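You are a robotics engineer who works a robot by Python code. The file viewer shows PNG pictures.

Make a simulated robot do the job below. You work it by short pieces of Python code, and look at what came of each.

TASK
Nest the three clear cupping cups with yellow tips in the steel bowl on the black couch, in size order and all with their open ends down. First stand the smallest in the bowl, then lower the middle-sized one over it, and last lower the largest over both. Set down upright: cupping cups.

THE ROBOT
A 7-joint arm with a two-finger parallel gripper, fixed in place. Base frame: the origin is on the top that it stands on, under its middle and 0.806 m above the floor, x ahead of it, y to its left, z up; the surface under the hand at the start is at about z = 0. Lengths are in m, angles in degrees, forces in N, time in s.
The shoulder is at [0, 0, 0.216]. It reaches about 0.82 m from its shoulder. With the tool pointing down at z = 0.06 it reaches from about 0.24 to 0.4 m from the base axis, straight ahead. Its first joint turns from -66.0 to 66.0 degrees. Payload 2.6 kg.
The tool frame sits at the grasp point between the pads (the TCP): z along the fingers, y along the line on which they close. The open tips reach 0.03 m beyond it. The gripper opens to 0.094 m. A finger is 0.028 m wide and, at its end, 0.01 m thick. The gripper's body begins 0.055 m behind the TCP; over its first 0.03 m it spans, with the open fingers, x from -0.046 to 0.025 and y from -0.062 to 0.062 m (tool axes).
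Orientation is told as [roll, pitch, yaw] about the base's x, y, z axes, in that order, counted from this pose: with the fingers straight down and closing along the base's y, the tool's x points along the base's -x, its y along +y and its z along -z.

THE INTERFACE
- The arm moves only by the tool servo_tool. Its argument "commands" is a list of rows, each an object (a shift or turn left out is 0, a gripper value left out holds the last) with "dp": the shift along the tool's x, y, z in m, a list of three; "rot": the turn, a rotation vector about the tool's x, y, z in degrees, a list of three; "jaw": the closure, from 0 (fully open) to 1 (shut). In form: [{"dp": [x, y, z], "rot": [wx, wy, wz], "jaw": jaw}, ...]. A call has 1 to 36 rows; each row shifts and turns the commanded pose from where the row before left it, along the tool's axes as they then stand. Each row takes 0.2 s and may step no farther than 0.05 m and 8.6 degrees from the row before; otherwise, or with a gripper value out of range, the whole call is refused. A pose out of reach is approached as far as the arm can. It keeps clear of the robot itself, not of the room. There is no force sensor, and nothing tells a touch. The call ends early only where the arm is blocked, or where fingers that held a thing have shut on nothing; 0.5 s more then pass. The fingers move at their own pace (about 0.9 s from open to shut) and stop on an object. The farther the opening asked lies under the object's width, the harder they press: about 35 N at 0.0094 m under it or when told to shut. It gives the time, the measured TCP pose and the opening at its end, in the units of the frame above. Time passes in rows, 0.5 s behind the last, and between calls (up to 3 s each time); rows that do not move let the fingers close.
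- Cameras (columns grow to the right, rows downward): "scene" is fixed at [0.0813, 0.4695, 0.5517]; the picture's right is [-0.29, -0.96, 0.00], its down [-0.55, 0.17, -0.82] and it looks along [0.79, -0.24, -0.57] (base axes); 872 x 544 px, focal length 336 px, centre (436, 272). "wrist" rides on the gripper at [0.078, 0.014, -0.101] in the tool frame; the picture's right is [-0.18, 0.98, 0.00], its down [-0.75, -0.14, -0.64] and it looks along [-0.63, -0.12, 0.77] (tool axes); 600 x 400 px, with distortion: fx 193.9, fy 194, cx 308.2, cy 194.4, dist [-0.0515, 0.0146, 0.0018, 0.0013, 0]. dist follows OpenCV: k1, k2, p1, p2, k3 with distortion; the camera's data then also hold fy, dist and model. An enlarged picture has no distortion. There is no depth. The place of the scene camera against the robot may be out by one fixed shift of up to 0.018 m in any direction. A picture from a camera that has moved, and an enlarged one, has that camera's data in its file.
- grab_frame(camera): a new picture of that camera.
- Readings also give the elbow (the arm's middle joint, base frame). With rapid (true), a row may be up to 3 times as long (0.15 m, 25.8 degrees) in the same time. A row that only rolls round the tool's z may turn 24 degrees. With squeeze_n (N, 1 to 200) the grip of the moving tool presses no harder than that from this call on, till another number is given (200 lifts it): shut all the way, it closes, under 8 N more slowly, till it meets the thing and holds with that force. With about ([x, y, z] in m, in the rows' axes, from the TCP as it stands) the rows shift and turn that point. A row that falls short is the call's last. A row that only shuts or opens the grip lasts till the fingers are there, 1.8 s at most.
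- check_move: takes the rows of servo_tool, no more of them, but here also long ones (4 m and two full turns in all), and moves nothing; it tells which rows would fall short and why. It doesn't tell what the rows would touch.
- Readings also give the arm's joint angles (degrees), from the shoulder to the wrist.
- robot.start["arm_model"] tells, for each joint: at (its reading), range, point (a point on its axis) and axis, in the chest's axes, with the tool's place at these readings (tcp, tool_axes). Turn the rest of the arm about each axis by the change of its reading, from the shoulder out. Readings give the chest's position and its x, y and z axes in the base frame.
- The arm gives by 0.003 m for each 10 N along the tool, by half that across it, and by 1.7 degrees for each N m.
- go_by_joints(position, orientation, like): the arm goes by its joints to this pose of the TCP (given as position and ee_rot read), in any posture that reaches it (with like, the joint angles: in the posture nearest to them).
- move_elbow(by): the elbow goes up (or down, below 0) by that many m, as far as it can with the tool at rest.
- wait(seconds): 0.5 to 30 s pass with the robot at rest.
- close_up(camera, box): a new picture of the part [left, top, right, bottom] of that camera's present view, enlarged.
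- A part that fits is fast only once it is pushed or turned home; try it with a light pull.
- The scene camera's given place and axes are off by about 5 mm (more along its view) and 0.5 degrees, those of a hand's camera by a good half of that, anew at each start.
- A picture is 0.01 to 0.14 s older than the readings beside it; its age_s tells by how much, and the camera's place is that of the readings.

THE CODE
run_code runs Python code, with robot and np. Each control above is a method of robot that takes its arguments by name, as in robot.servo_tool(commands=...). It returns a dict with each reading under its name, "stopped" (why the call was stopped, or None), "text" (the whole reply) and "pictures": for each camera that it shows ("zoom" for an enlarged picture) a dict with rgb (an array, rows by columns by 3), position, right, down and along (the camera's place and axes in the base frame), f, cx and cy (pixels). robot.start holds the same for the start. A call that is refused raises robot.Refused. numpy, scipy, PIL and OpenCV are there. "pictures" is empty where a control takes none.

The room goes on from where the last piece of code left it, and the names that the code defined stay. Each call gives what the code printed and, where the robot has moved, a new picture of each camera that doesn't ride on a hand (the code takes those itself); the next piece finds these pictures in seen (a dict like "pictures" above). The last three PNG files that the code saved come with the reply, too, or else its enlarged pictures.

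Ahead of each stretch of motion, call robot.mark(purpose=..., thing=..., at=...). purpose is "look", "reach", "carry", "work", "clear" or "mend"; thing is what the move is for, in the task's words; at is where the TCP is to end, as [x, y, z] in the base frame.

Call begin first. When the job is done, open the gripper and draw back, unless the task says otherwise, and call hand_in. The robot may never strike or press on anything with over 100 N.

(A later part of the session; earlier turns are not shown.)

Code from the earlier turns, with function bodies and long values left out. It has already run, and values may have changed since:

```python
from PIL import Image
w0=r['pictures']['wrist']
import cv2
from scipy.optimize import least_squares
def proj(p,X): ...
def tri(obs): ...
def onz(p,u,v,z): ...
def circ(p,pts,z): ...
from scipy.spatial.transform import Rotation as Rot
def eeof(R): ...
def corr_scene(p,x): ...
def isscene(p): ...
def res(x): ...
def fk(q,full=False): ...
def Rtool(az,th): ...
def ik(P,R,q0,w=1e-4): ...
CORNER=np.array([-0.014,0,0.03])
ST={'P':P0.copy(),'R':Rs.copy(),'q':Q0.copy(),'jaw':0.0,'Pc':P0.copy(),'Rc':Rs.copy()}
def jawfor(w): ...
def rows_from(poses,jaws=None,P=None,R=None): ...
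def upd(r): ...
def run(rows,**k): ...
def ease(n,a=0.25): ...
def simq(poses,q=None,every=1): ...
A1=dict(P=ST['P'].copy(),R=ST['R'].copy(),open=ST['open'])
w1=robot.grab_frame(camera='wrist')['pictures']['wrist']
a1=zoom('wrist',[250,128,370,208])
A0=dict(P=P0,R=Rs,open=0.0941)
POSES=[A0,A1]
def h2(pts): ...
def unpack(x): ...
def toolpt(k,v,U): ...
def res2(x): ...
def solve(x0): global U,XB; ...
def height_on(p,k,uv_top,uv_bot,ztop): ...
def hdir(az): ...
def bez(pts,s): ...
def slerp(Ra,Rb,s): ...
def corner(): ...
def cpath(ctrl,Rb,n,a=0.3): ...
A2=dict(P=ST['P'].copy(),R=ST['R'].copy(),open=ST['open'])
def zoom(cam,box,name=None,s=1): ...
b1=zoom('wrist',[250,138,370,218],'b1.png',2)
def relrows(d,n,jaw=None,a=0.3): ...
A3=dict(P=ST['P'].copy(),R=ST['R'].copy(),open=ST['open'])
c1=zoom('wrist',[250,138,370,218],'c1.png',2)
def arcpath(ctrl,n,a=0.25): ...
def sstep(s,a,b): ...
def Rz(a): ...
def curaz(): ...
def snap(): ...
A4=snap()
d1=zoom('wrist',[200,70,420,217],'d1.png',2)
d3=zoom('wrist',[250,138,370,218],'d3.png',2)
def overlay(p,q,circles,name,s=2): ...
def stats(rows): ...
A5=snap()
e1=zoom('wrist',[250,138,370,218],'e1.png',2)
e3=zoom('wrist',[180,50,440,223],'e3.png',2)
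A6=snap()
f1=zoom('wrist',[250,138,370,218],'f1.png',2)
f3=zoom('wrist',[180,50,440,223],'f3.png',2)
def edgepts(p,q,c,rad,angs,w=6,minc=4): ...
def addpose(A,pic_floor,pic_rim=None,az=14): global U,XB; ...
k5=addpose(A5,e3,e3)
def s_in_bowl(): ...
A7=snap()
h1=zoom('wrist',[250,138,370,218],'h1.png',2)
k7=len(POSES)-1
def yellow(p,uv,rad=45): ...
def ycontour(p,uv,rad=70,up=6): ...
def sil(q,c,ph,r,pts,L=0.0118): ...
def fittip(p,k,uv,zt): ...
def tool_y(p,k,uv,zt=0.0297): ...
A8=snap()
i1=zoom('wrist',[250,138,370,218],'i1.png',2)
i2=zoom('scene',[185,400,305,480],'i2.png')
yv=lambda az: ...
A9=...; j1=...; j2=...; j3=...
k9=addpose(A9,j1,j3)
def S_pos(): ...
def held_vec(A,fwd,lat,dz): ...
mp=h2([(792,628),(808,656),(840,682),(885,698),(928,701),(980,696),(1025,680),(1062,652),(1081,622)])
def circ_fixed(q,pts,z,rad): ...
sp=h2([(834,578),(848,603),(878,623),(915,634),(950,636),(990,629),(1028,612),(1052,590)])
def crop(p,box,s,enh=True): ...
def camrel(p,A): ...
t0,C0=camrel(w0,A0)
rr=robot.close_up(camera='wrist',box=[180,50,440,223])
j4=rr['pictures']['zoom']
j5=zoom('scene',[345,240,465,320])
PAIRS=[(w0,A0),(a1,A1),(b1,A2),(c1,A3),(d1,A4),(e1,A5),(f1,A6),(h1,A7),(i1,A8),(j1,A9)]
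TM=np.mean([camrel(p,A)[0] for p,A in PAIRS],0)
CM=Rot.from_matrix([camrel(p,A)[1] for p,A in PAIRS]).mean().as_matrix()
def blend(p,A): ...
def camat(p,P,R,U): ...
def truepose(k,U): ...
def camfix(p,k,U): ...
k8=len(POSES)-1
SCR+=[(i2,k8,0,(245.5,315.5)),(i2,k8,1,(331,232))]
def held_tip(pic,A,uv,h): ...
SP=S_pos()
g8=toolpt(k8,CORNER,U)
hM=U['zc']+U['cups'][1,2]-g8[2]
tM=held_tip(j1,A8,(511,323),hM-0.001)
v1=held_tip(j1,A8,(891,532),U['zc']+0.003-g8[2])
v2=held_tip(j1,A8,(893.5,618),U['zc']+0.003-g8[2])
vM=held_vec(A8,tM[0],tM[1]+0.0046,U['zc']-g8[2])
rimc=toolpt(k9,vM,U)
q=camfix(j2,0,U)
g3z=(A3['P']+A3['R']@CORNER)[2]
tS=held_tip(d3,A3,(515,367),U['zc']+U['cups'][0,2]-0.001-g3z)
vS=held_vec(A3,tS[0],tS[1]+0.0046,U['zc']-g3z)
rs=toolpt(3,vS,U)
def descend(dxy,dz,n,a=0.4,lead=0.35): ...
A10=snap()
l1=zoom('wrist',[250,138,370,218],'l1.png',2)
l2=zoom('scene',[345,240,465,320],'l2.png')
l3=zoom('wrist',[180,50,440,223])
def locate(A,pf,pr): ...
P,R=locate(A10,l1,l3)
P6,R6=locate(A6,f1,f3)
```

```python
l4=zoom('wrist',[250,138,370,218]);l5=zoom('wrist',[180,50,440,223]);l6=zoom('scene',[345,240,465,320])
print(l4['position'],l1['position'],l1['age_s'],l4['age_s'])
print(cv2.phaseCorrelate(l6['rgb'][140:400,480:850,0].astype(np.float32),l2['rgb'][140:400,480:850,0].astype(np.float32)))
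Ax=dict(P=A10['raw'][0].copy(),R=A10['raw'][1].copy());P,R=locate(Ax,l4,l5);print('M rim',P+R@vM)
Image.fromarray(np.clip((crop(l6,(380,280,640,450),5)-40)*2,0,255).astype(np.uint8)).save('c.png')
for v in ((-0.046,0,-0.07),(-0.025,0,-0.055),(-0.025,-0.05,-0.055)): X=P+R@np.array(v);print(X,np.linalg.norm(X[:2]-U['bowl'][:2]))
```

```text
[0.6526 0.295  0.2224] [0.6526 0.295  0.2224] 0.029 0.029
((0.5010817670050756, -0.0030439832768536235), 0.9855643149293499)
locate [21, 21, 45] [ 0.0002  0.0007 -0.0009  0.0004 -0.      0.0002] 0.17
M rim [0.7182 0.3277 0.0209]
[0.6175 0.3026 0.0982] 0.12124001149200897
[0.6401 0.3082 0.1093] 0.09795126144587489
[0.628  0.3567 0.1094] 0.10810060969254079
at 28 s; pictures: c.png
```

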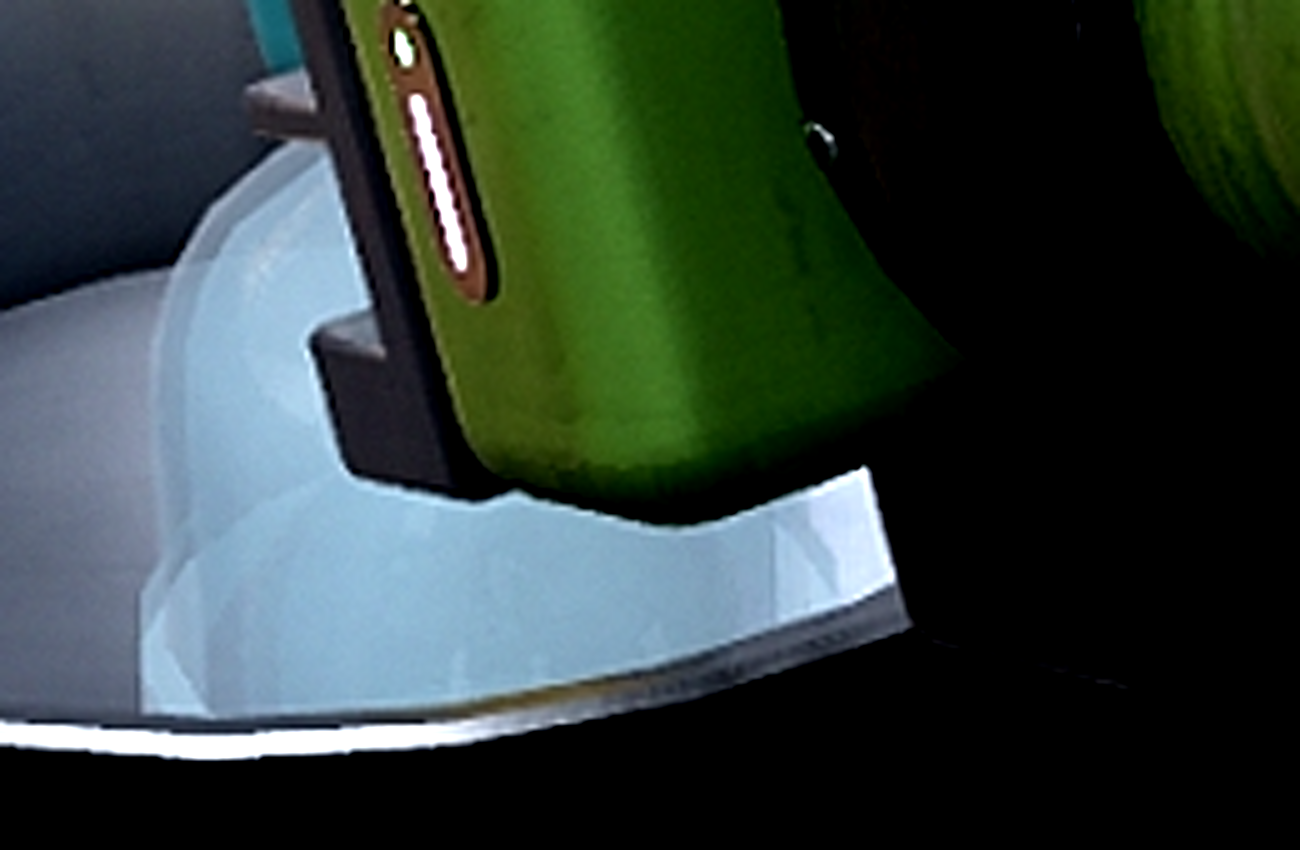

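```python
r=run(descend([-0.0002,0.0001],-0.0140,4)+[{'dp':[0,0,0]}]);A11=snap()
m1=zoom('wrist',[250,138,370,218],'m1.png',2)
m2=zoom('scene',[345,240,465,320],'m2.png')
m3=zoom('wrist',[180,50,440,223])
P,R=locate(A11,m1,m3);print('M rim',P+R@vM,'S',SP)
```

```text
stopped None t 28.6 P [0.7004 0.3242 0.1013] corner [0.7198 0.3289 0.0749] az/th/roll [13.79 27.9   0.05] open 0.0092 q [ -20.2   73.    22.9   41.   -96.1   24.5 -110.6] elbow [0.2802, 0.1139, 0.2835]
locate [21, 22, 45] [ 0.0007  0.0001 -0.0005  0.0002 -0.0003 -0.    ] 0.17
M rim [0.7222 0.329  0.0179] S [0.7176 0.3279 0.0558]
at 29 s; pictures: scene, m1.png, m2.png
```

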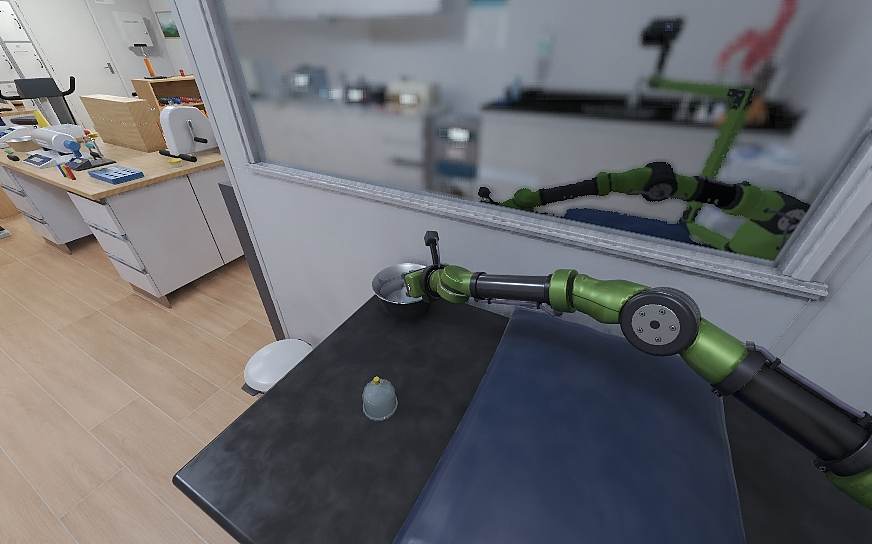

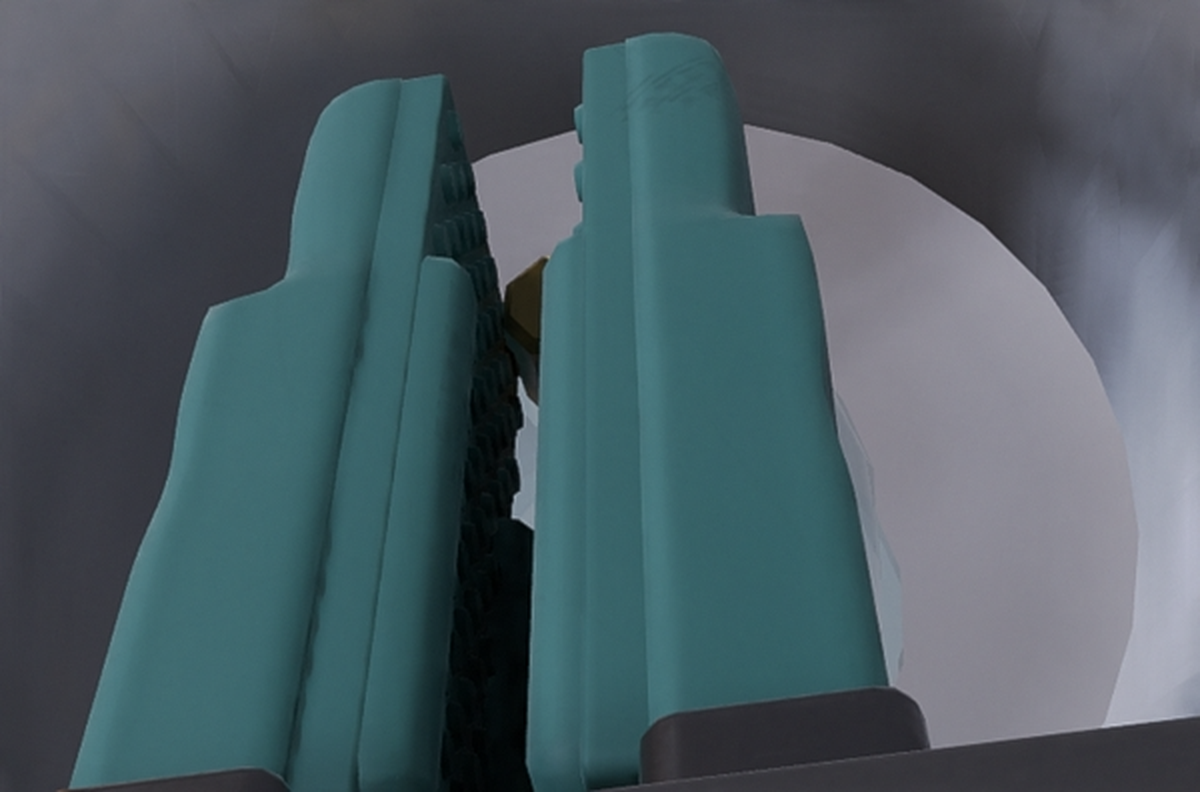

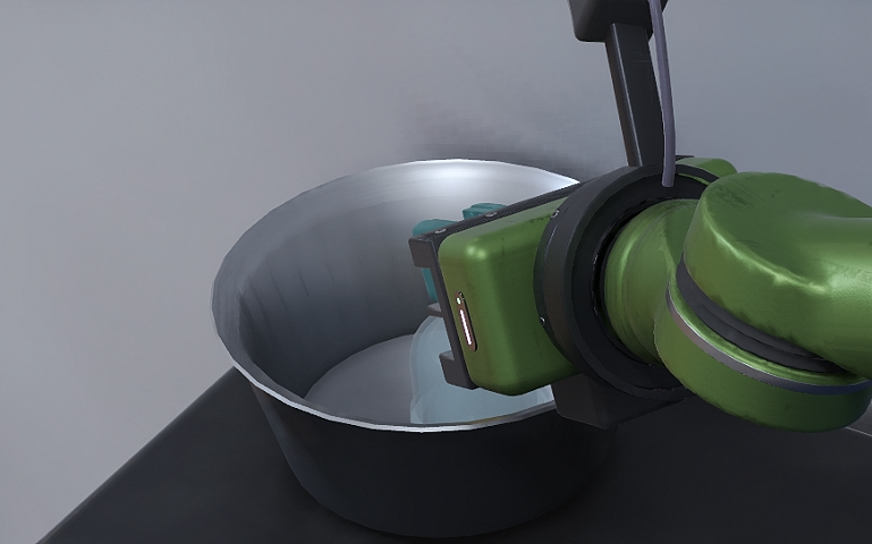

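```python
robot.mark(purpose='mend',thing='middle-sized cupping cup',at=(ST['P']+[-0.002,-0.001,0.002]).tolist())
Rn=Rtool(14,29.1)
r=run([{'dp':(Rn.T@[0,0,0.007]).tolist()}]*2+[{'dp':[0,0,0]}]);A12=snap()
n1=zoom('wrist',[250,138,370,218],'n1.png',2)
n2=zoom('scene',[345,240,465,320],'n2.png')
n3=zoom('wrist',[180,50,440,223])
P,R=locate(A12,n1,n3);print('corner',P+R@CORNER,'M rim (unslipped)',P+R@vM,'S',SP)
Image.fromarray(np.clip((np.hstack([crop(p,(395,290,475,440),6) for p in (l2,m2,n2)])-40)*2,0,255).astype(np.uint8)).save('c.png')
```

```text
stopped None t 29.5 P [0.6998 0.324  0.1033] corner [0.7186 0.3286 0.0765] az/th/roll [13.87 29.1   0.1 ] open 0.0091 q [ -19.8   72.7   24.    41.2  -93.7   25.5 -114.3] elbow [0.28, 0.1115, 0.2823]
locate [21, 22, 45] [-0.0003 -0.0002 -0.0011 -0.0004  0.0007 -0.    ] 0.15
corner [0.7181 0.3281 0.0748] M rim (unslipped) [0.7188 0.328  0.018 ] S [0.7176 0.3279 0.0558]
at 30 s; pictures: scene, n1.png, n2.png, c.png
```

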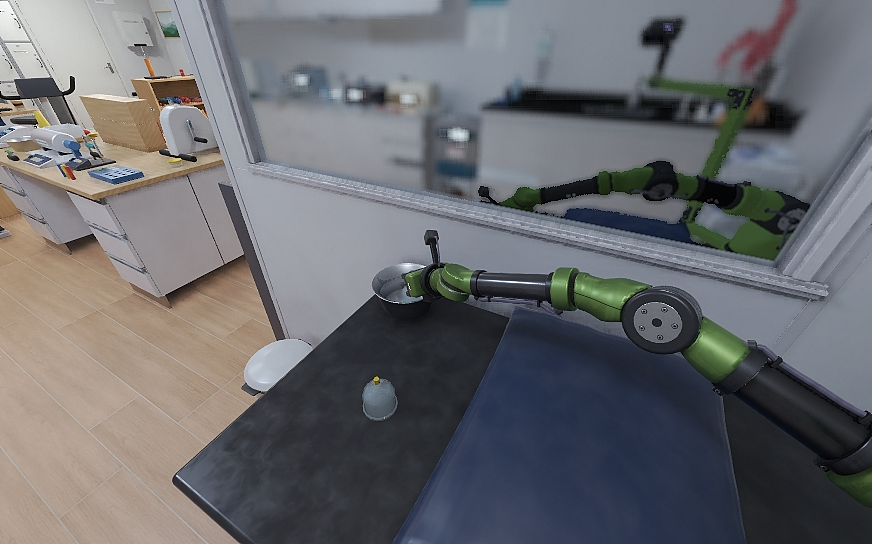

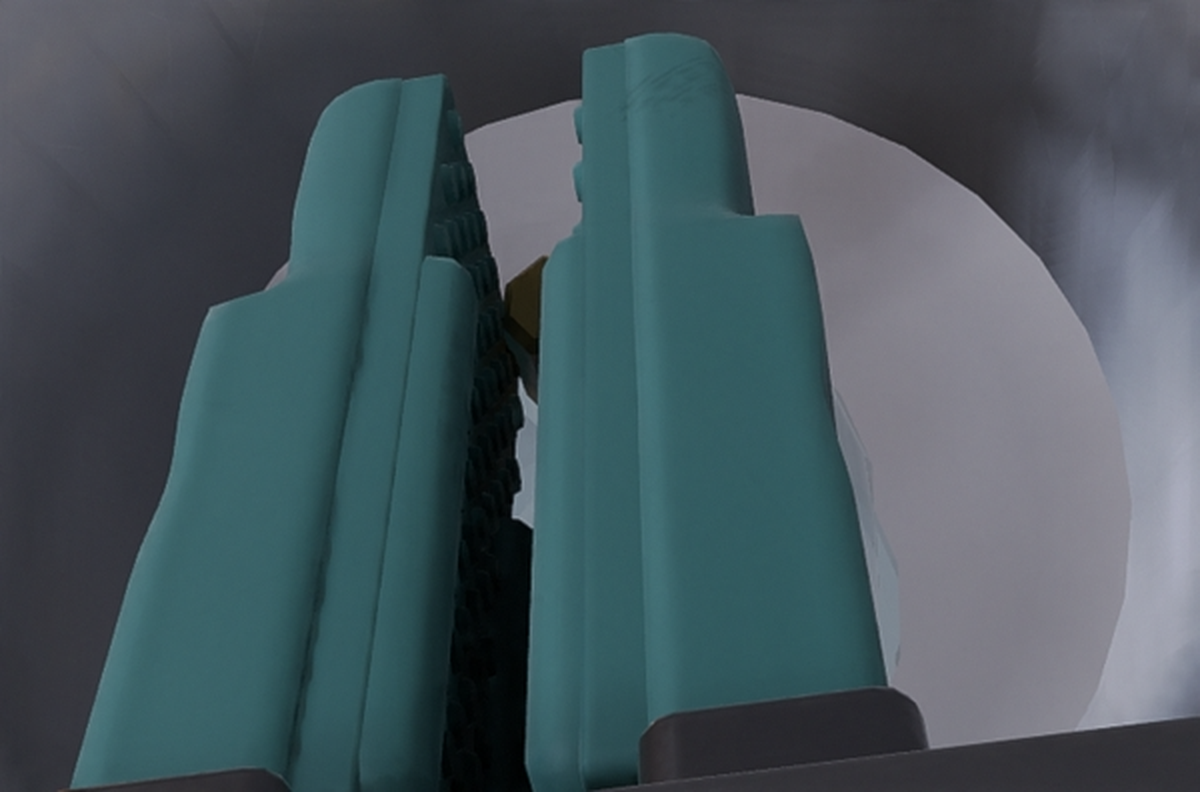

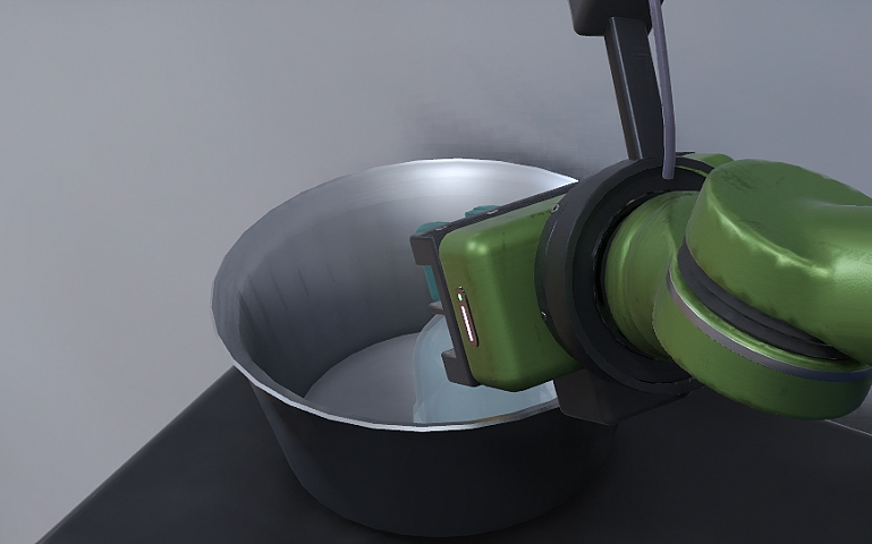

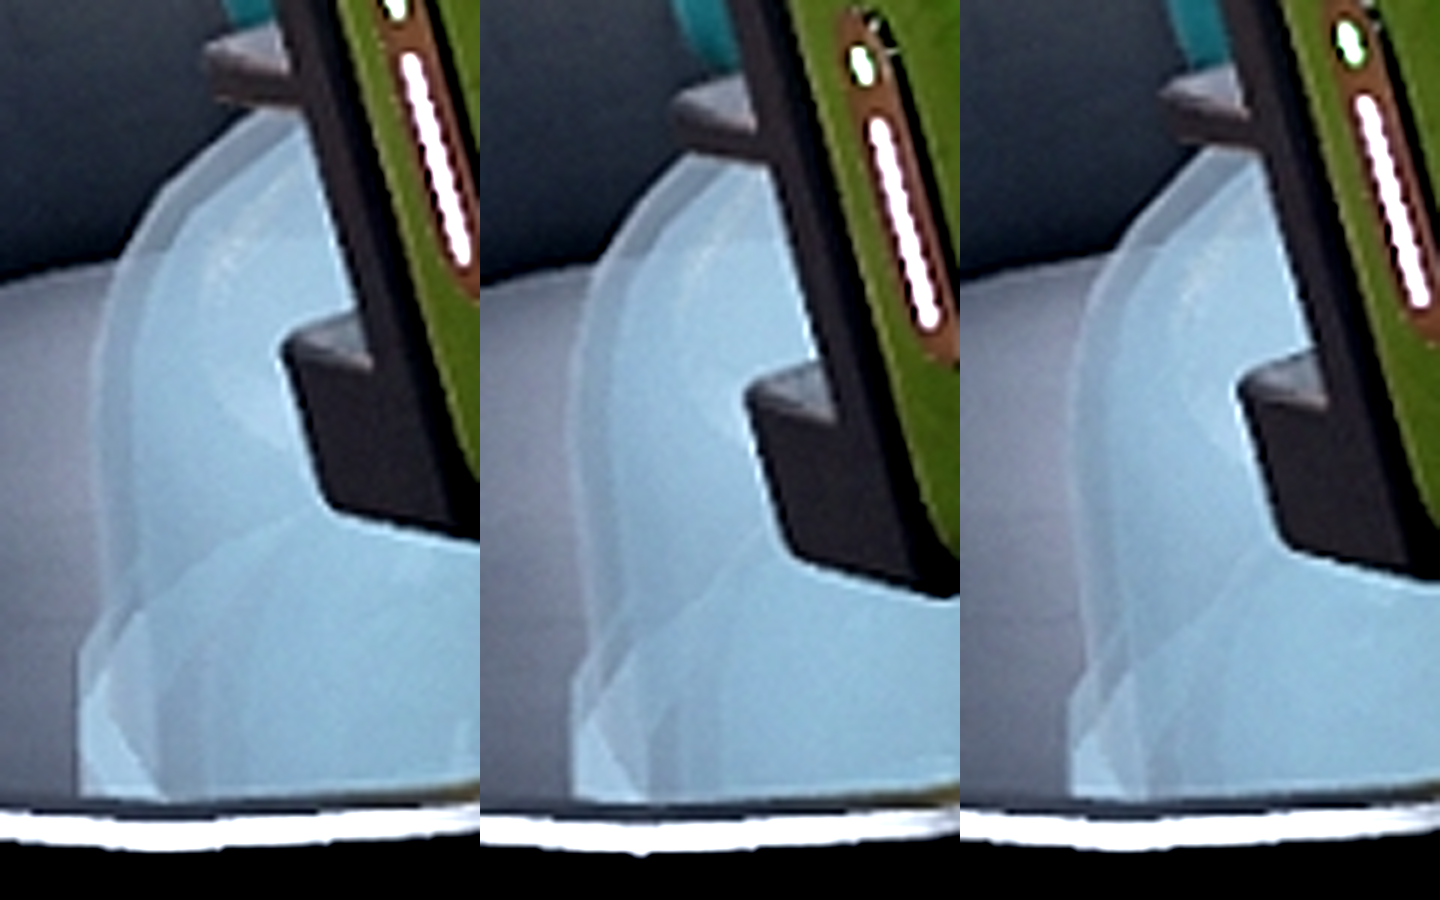

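```python
robot.mark(purpose='clear',thing='middle-sized cupping cup',at=(ST['P']+[-0.01,0,0.05]).tolist())
r=run([{'jaw':jawfor(0.036)},{'dp':(Rn.T@[0,0,0.006]).tolist()},{'dp':(Rn.T@[-0.001,0,0.014]).tolist()},{'dp':(Rn.T@[-0.002,0,0.016]).tolist()},{'dp':(Rn.T@[-0.002,0,0.012]).tolist()},{'dp':(Rn.T@[-0.001,0,0.005]).tolist()}]);A13=snap()
o1=zoom('wrist',[265,160,365,227],'o1.png',2)
o2=zoom('scene',[345,240,465,320],'o2.png',2)
o3=zoom('wrist',[180,50,440,223])
P13,R13=locate(A13,o1,o3)
```

```text
stopped None t 31.5 P [0.6927 0.3228 0.1557] corner [0.7115 0.3275 0.1288] az/th/roll [13.99 29.2   0.05] open 0.0362 q [ -18.5   66.1   26.3   44.9  -88.9   28.7 -121.4] elbow [0.2728, 0.1047, 0.3194]
locate [24, 25, 37] [-0.0002 -0.      0.      0.0013  0.0002  0.    ] 0.46
at 32 s; pictures: scene, o1.png, o2.png
```

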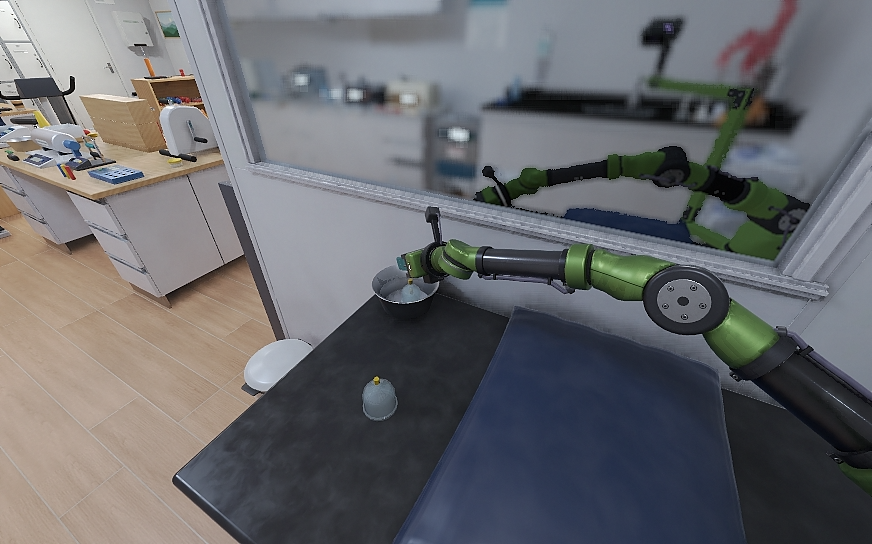

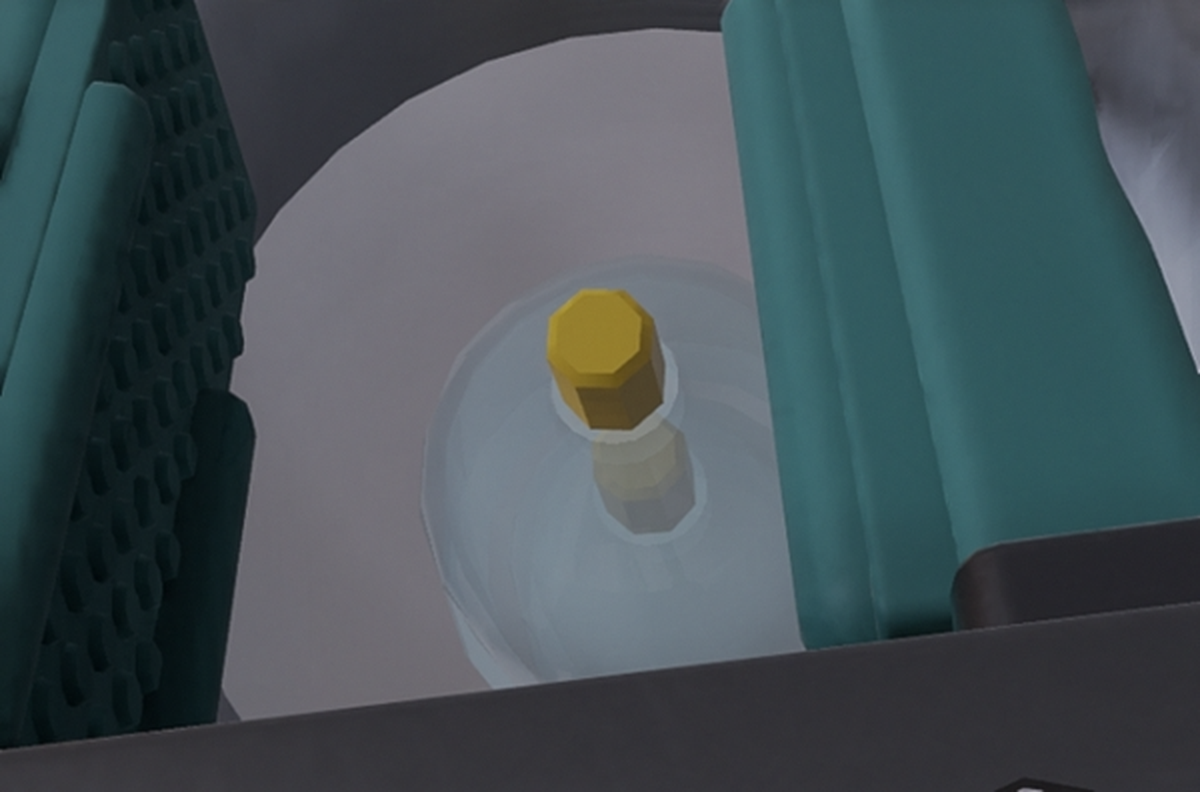

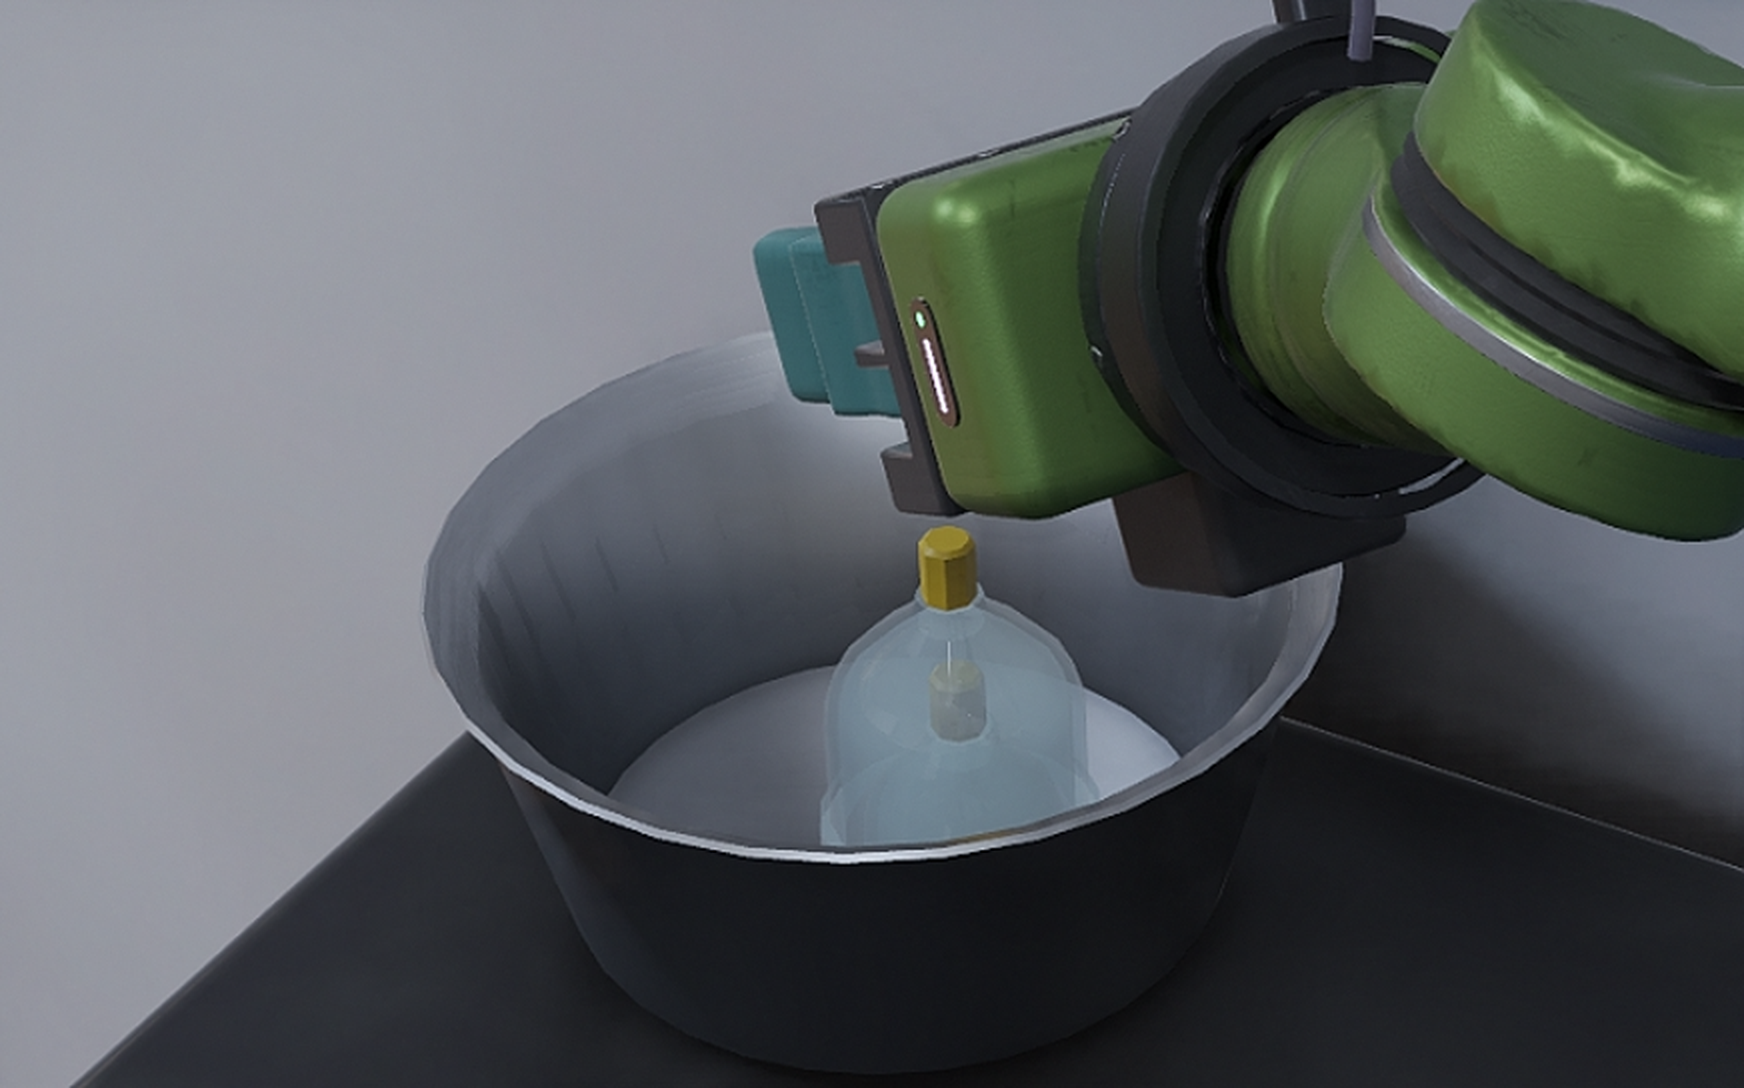

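```python
qw=camat(o1,P13,R13,U);qs=camfix(o2,0,U)
MT=tri([(qw,*h2([(600,333)])[0]),(qs,*h2([(946.5,541.5)])[0])]);ST_=tri([(qw,*h2([(639,454)])[0]),(qs,*h2([(956,674)])[0])]);print(MT,ST_)
MT=MT[0];SP2=ST_[0]
overlay(o2,qs,[(MT-[0,0,0.0651],0.026,(255,255,0)),(MT-[0,0,0.0651-0.031],0.0238,(255,0,0))],'oa.png',3)
Image.open('oa.png').crop((1100,720,1800,1350)).resize((1120,1008),Image.LANCZOS).save('oa.png')
overlay(o1,qw,[(MT-[0,0,0.0651],0.026,(255,255,0)),(MT-[0,0,0.0651-0.031],0.0238,(255,0,0)),(MT-[0,0,0.0651-0.039],0.0215,(0,255,0))],'ob.png',2)
Mc=np.r_[U['cups'][1,:2],U['zc']]
overlay(h1,camfix(h1,k7,U),[(Mc,0.026,(255,255,0)),(Mc+[0,0,0.031],0.0238,(255,0,0)),(Mc+[0,0,0.039],0.0215,(0,255,0))],'oc.png',2)
```

```text
(array([0.7164, 0.3278, 0.0848]), [np.float64(2.8481958718803788e-05), np.float64(2.848195871869435e-05)]) (array([0.7151, 0.3274, 0.0562]), [np.float64(0.00015806307196765827), np.float64(0.00015806307196765417)])
at 32 s; pictures: oa.png, ob.png, oc.png
```

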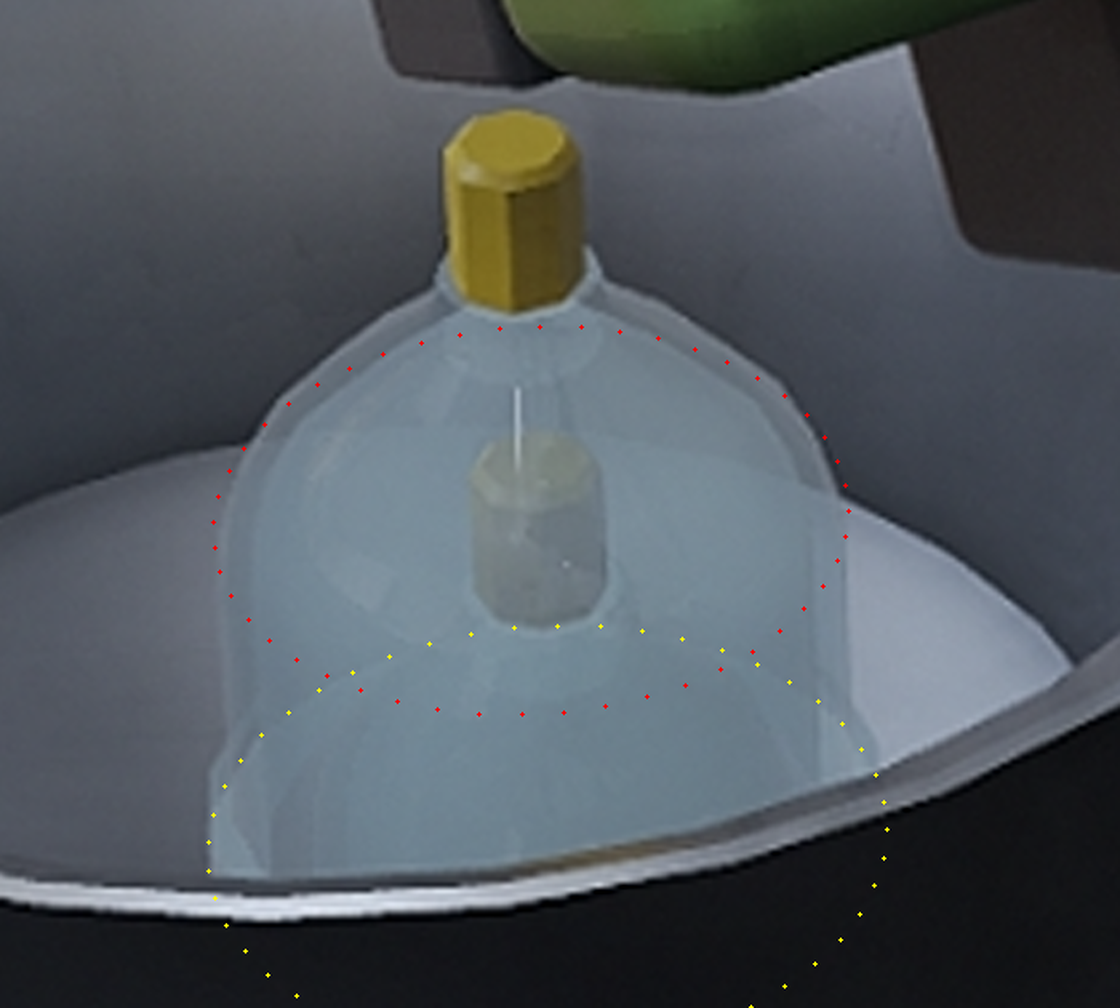

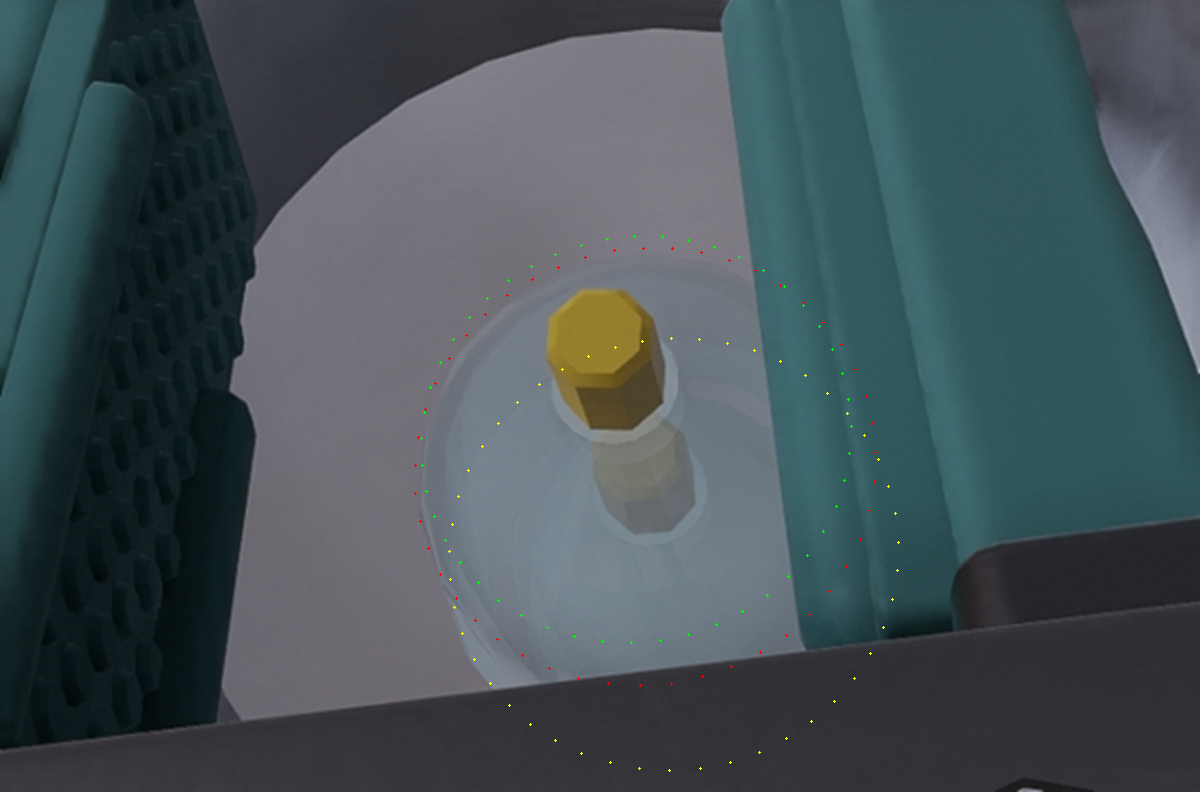

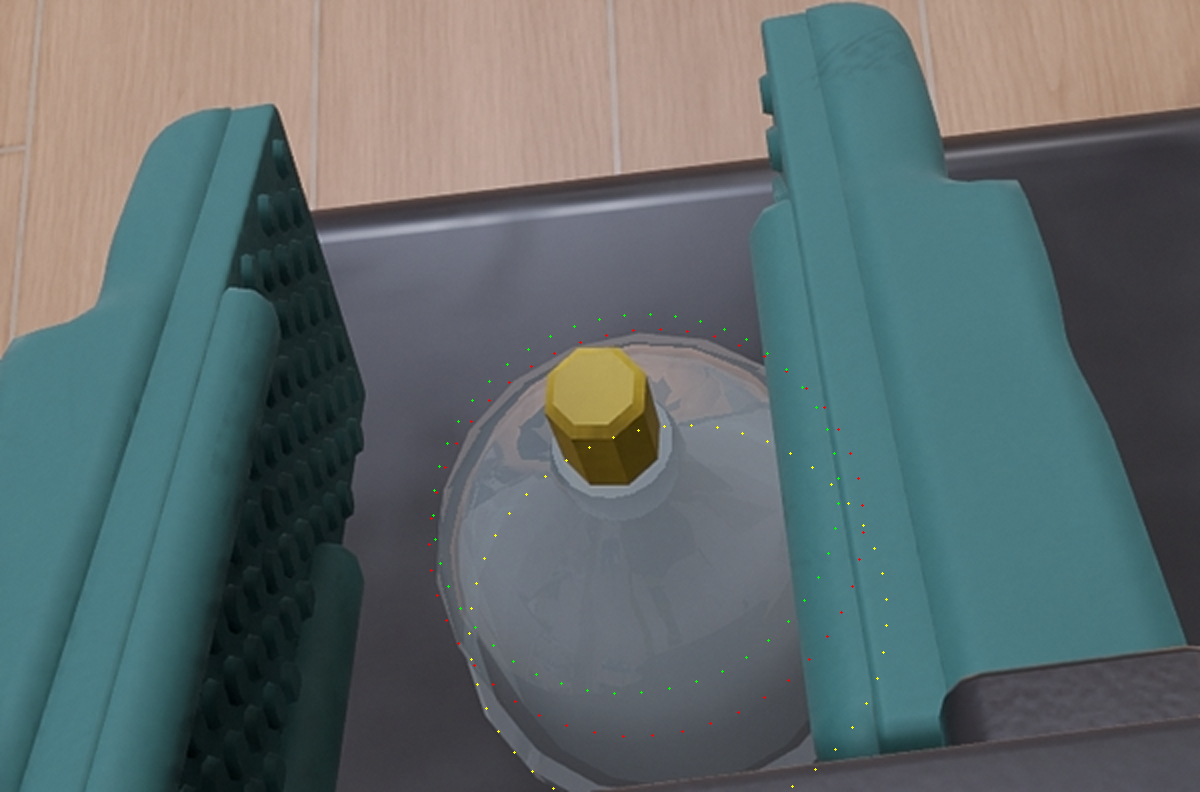

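```python
RL=Rtool(14,29.1)
GL=np.r_[U['cups'][2,:2],U['zc']+U['cups'][2,2]-0.0097]+0.001*hdir(14)
c0=corner();pre=GL+[0,0,0.021]
pts,ss=arcpath([c0,c0+[-0.06,0.025,0.02],pre+[0.015,-0.005,0.06],pre],11,0.3)
poses=[(p-slerp(ST['R'],RL,s_)@CORNER,slerp(ST['R'],RL,s_)) for p,s_ in zip(pts,ss)]
rows=rows_from(poses);print(stats(rows));print(pts)
chk=robot.check_move(commands=rows+[{'dp':(RL.T@[0,0,-0.023]).tolist()}])['text'];print(chk)
if 'every row is in reach' in chk:
    robot.mark(purpose='reach',thing='largest cupping cup',at=(GL-RL@CORNER).tolist())
    r=run(rows);A14=snap();print(pre)
    s1=zoom('wrist',[250,138,370,218],'s1.png',2)
    s2=zoom('scene',[345,240,465,320],'s2.png',2)
    blend(s1,A14);POSES.append(A14);k14=len(POSES)-1;XB=np.r_[XB,np.zeros(6)];U=unpack(XB)
    zt=U['zc']+U['cups'][2,2];uv=proj(camfix(s1,k14,U),np.r_[U['cups'][2,:2],zt])[0]
    x,m=fittip(s1,k14,uv,zt);cn=toolpt(k14,CORNER,U);print(uv*2,x,x[3]*1000,m,cn,'fwd',(x[:2]-cn[:2])@hdir(14)[:2],'lat',(x[:2]-cn[:2])@yv(14)[:2])
    print('ref',fittip(b1,2,(295,197),U['zc']+U['cups'][0,2])[0][3]*1000,fittip(h1,k7,(297,193),U['zc']+U['cups'][1,2])[0][3]*1000)
```

```text
(11, np.float64(0.0382), np.float64(0.01))
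[[0.7064 0.3296 0.1304]
 [0.6909 0.3365 0.1341]
 [0.6649 0.3487 0.1379]
 [0.6306 0.3653 0.1402]
 [0.5964 0.3822 0.14  ]
 [0.5623 0.3992 0.1374]
 [0.5285 0.4161 0.1316]
 [0.4958 0.4324 0.1209]
 [0.4733 0.4434 0.1065]
 [0.4636 0.4478 0.093 ]
 [0.4617 0.4485 0.0875]]
every row is in reach
stopped None t 34.2 P [0.4456 0.4458 0.1127] corner [0.4645 0.4505 0.0859] az/th/roll [13.99 29.    0.05] open 0.0362 q [ -42.5   48.7   19.3   87.2 -122.3   53.5  -71.6] elbow [0.1773, 0.1751, 0.4005]
[0.4617 0.4485 0.0875]
[608.6755 443.0013] [ 0.4615  0.4489 -0.1944  0.005 ] 4.991328044013339 0.16653451997291313 [0.4637 0.4499 0.0858] fwd -0.0023224626820368376 lat 0.00043863393749502065
ref 5.053059300356392 5.059009834814331
at 34 s; pictures: scene, s1.png, s2.png
```

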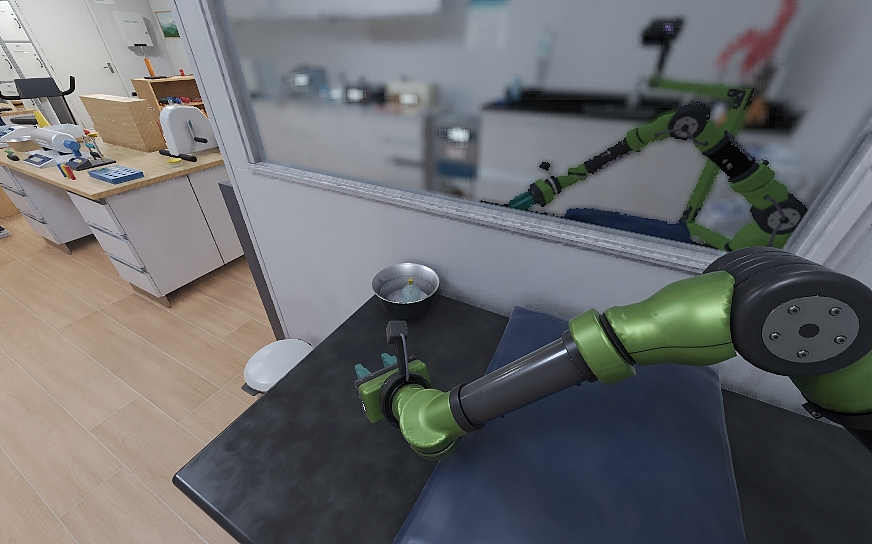

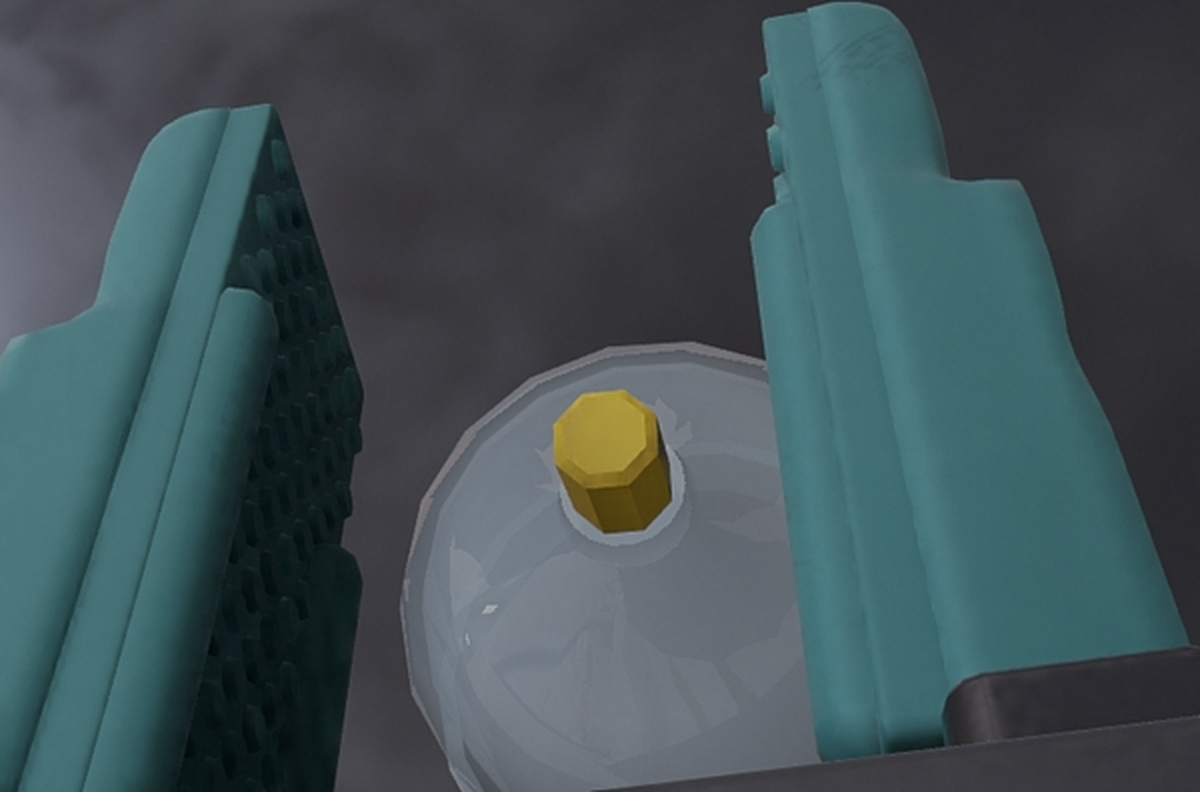

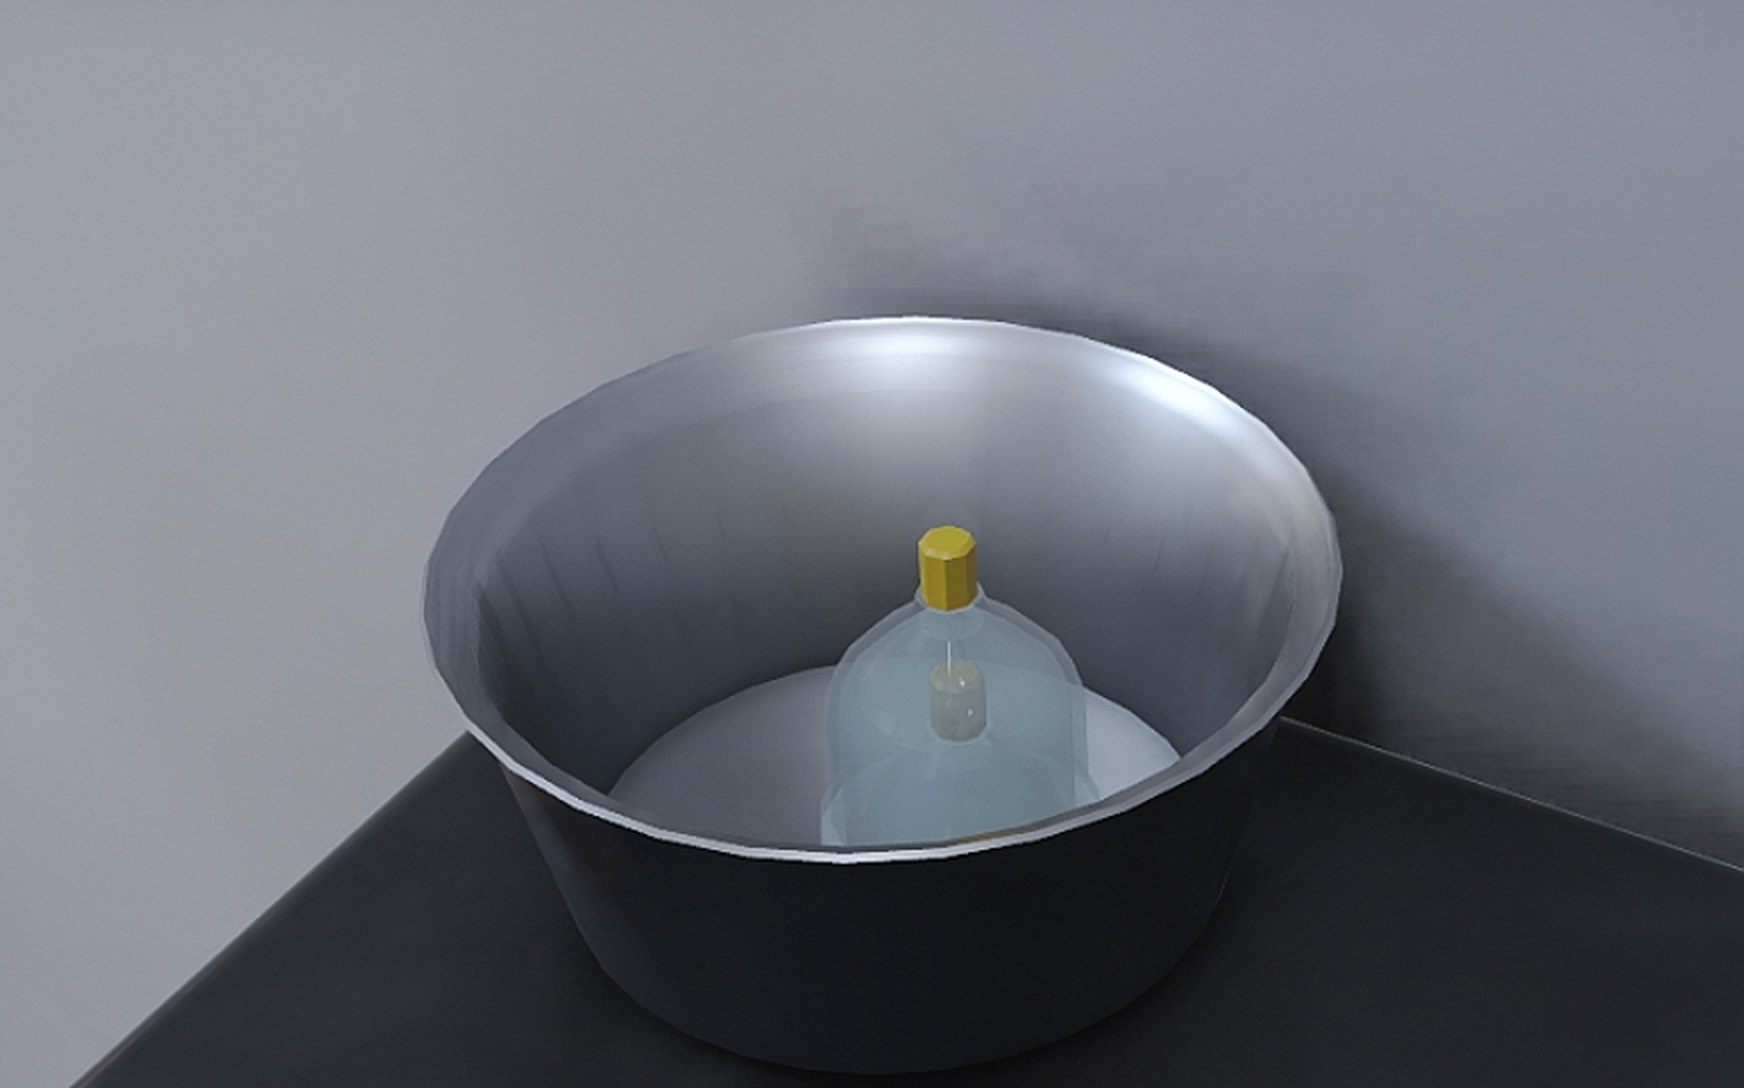

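```python
d=-0.0013*hdir(14)+0.0002*yv(14)+[0,0,-0.0195]
r=run(relrows(d,3,jawfor(0.024),a=0.4)+[{'jaw':1.0}],squeeze_n=15);A15=snap()
t1=zoom('wrist',[250,138,370,218],'t1.png',2)
t2=zoom('scene',[335,330,455,410],'t2.png')
blend(t1,A15);print(A15['P']+A15['R']@CORNER)
```

```text
stopped None t 36.3 P [0.4433 0.4445 0.0933] corner [0.4622 0.4492 0.0665] az/th/roll [13.89 29.    0.05] open 0.0088 q [ -43.3   50.9   18.4   87.4 -124.9   54.   -68.3] elbow [0.1811, 0.1808, 0.3893]
[0.4616 0.449  0.0661]
at 36 s; pictures: scene, t1.png, t2.png
```

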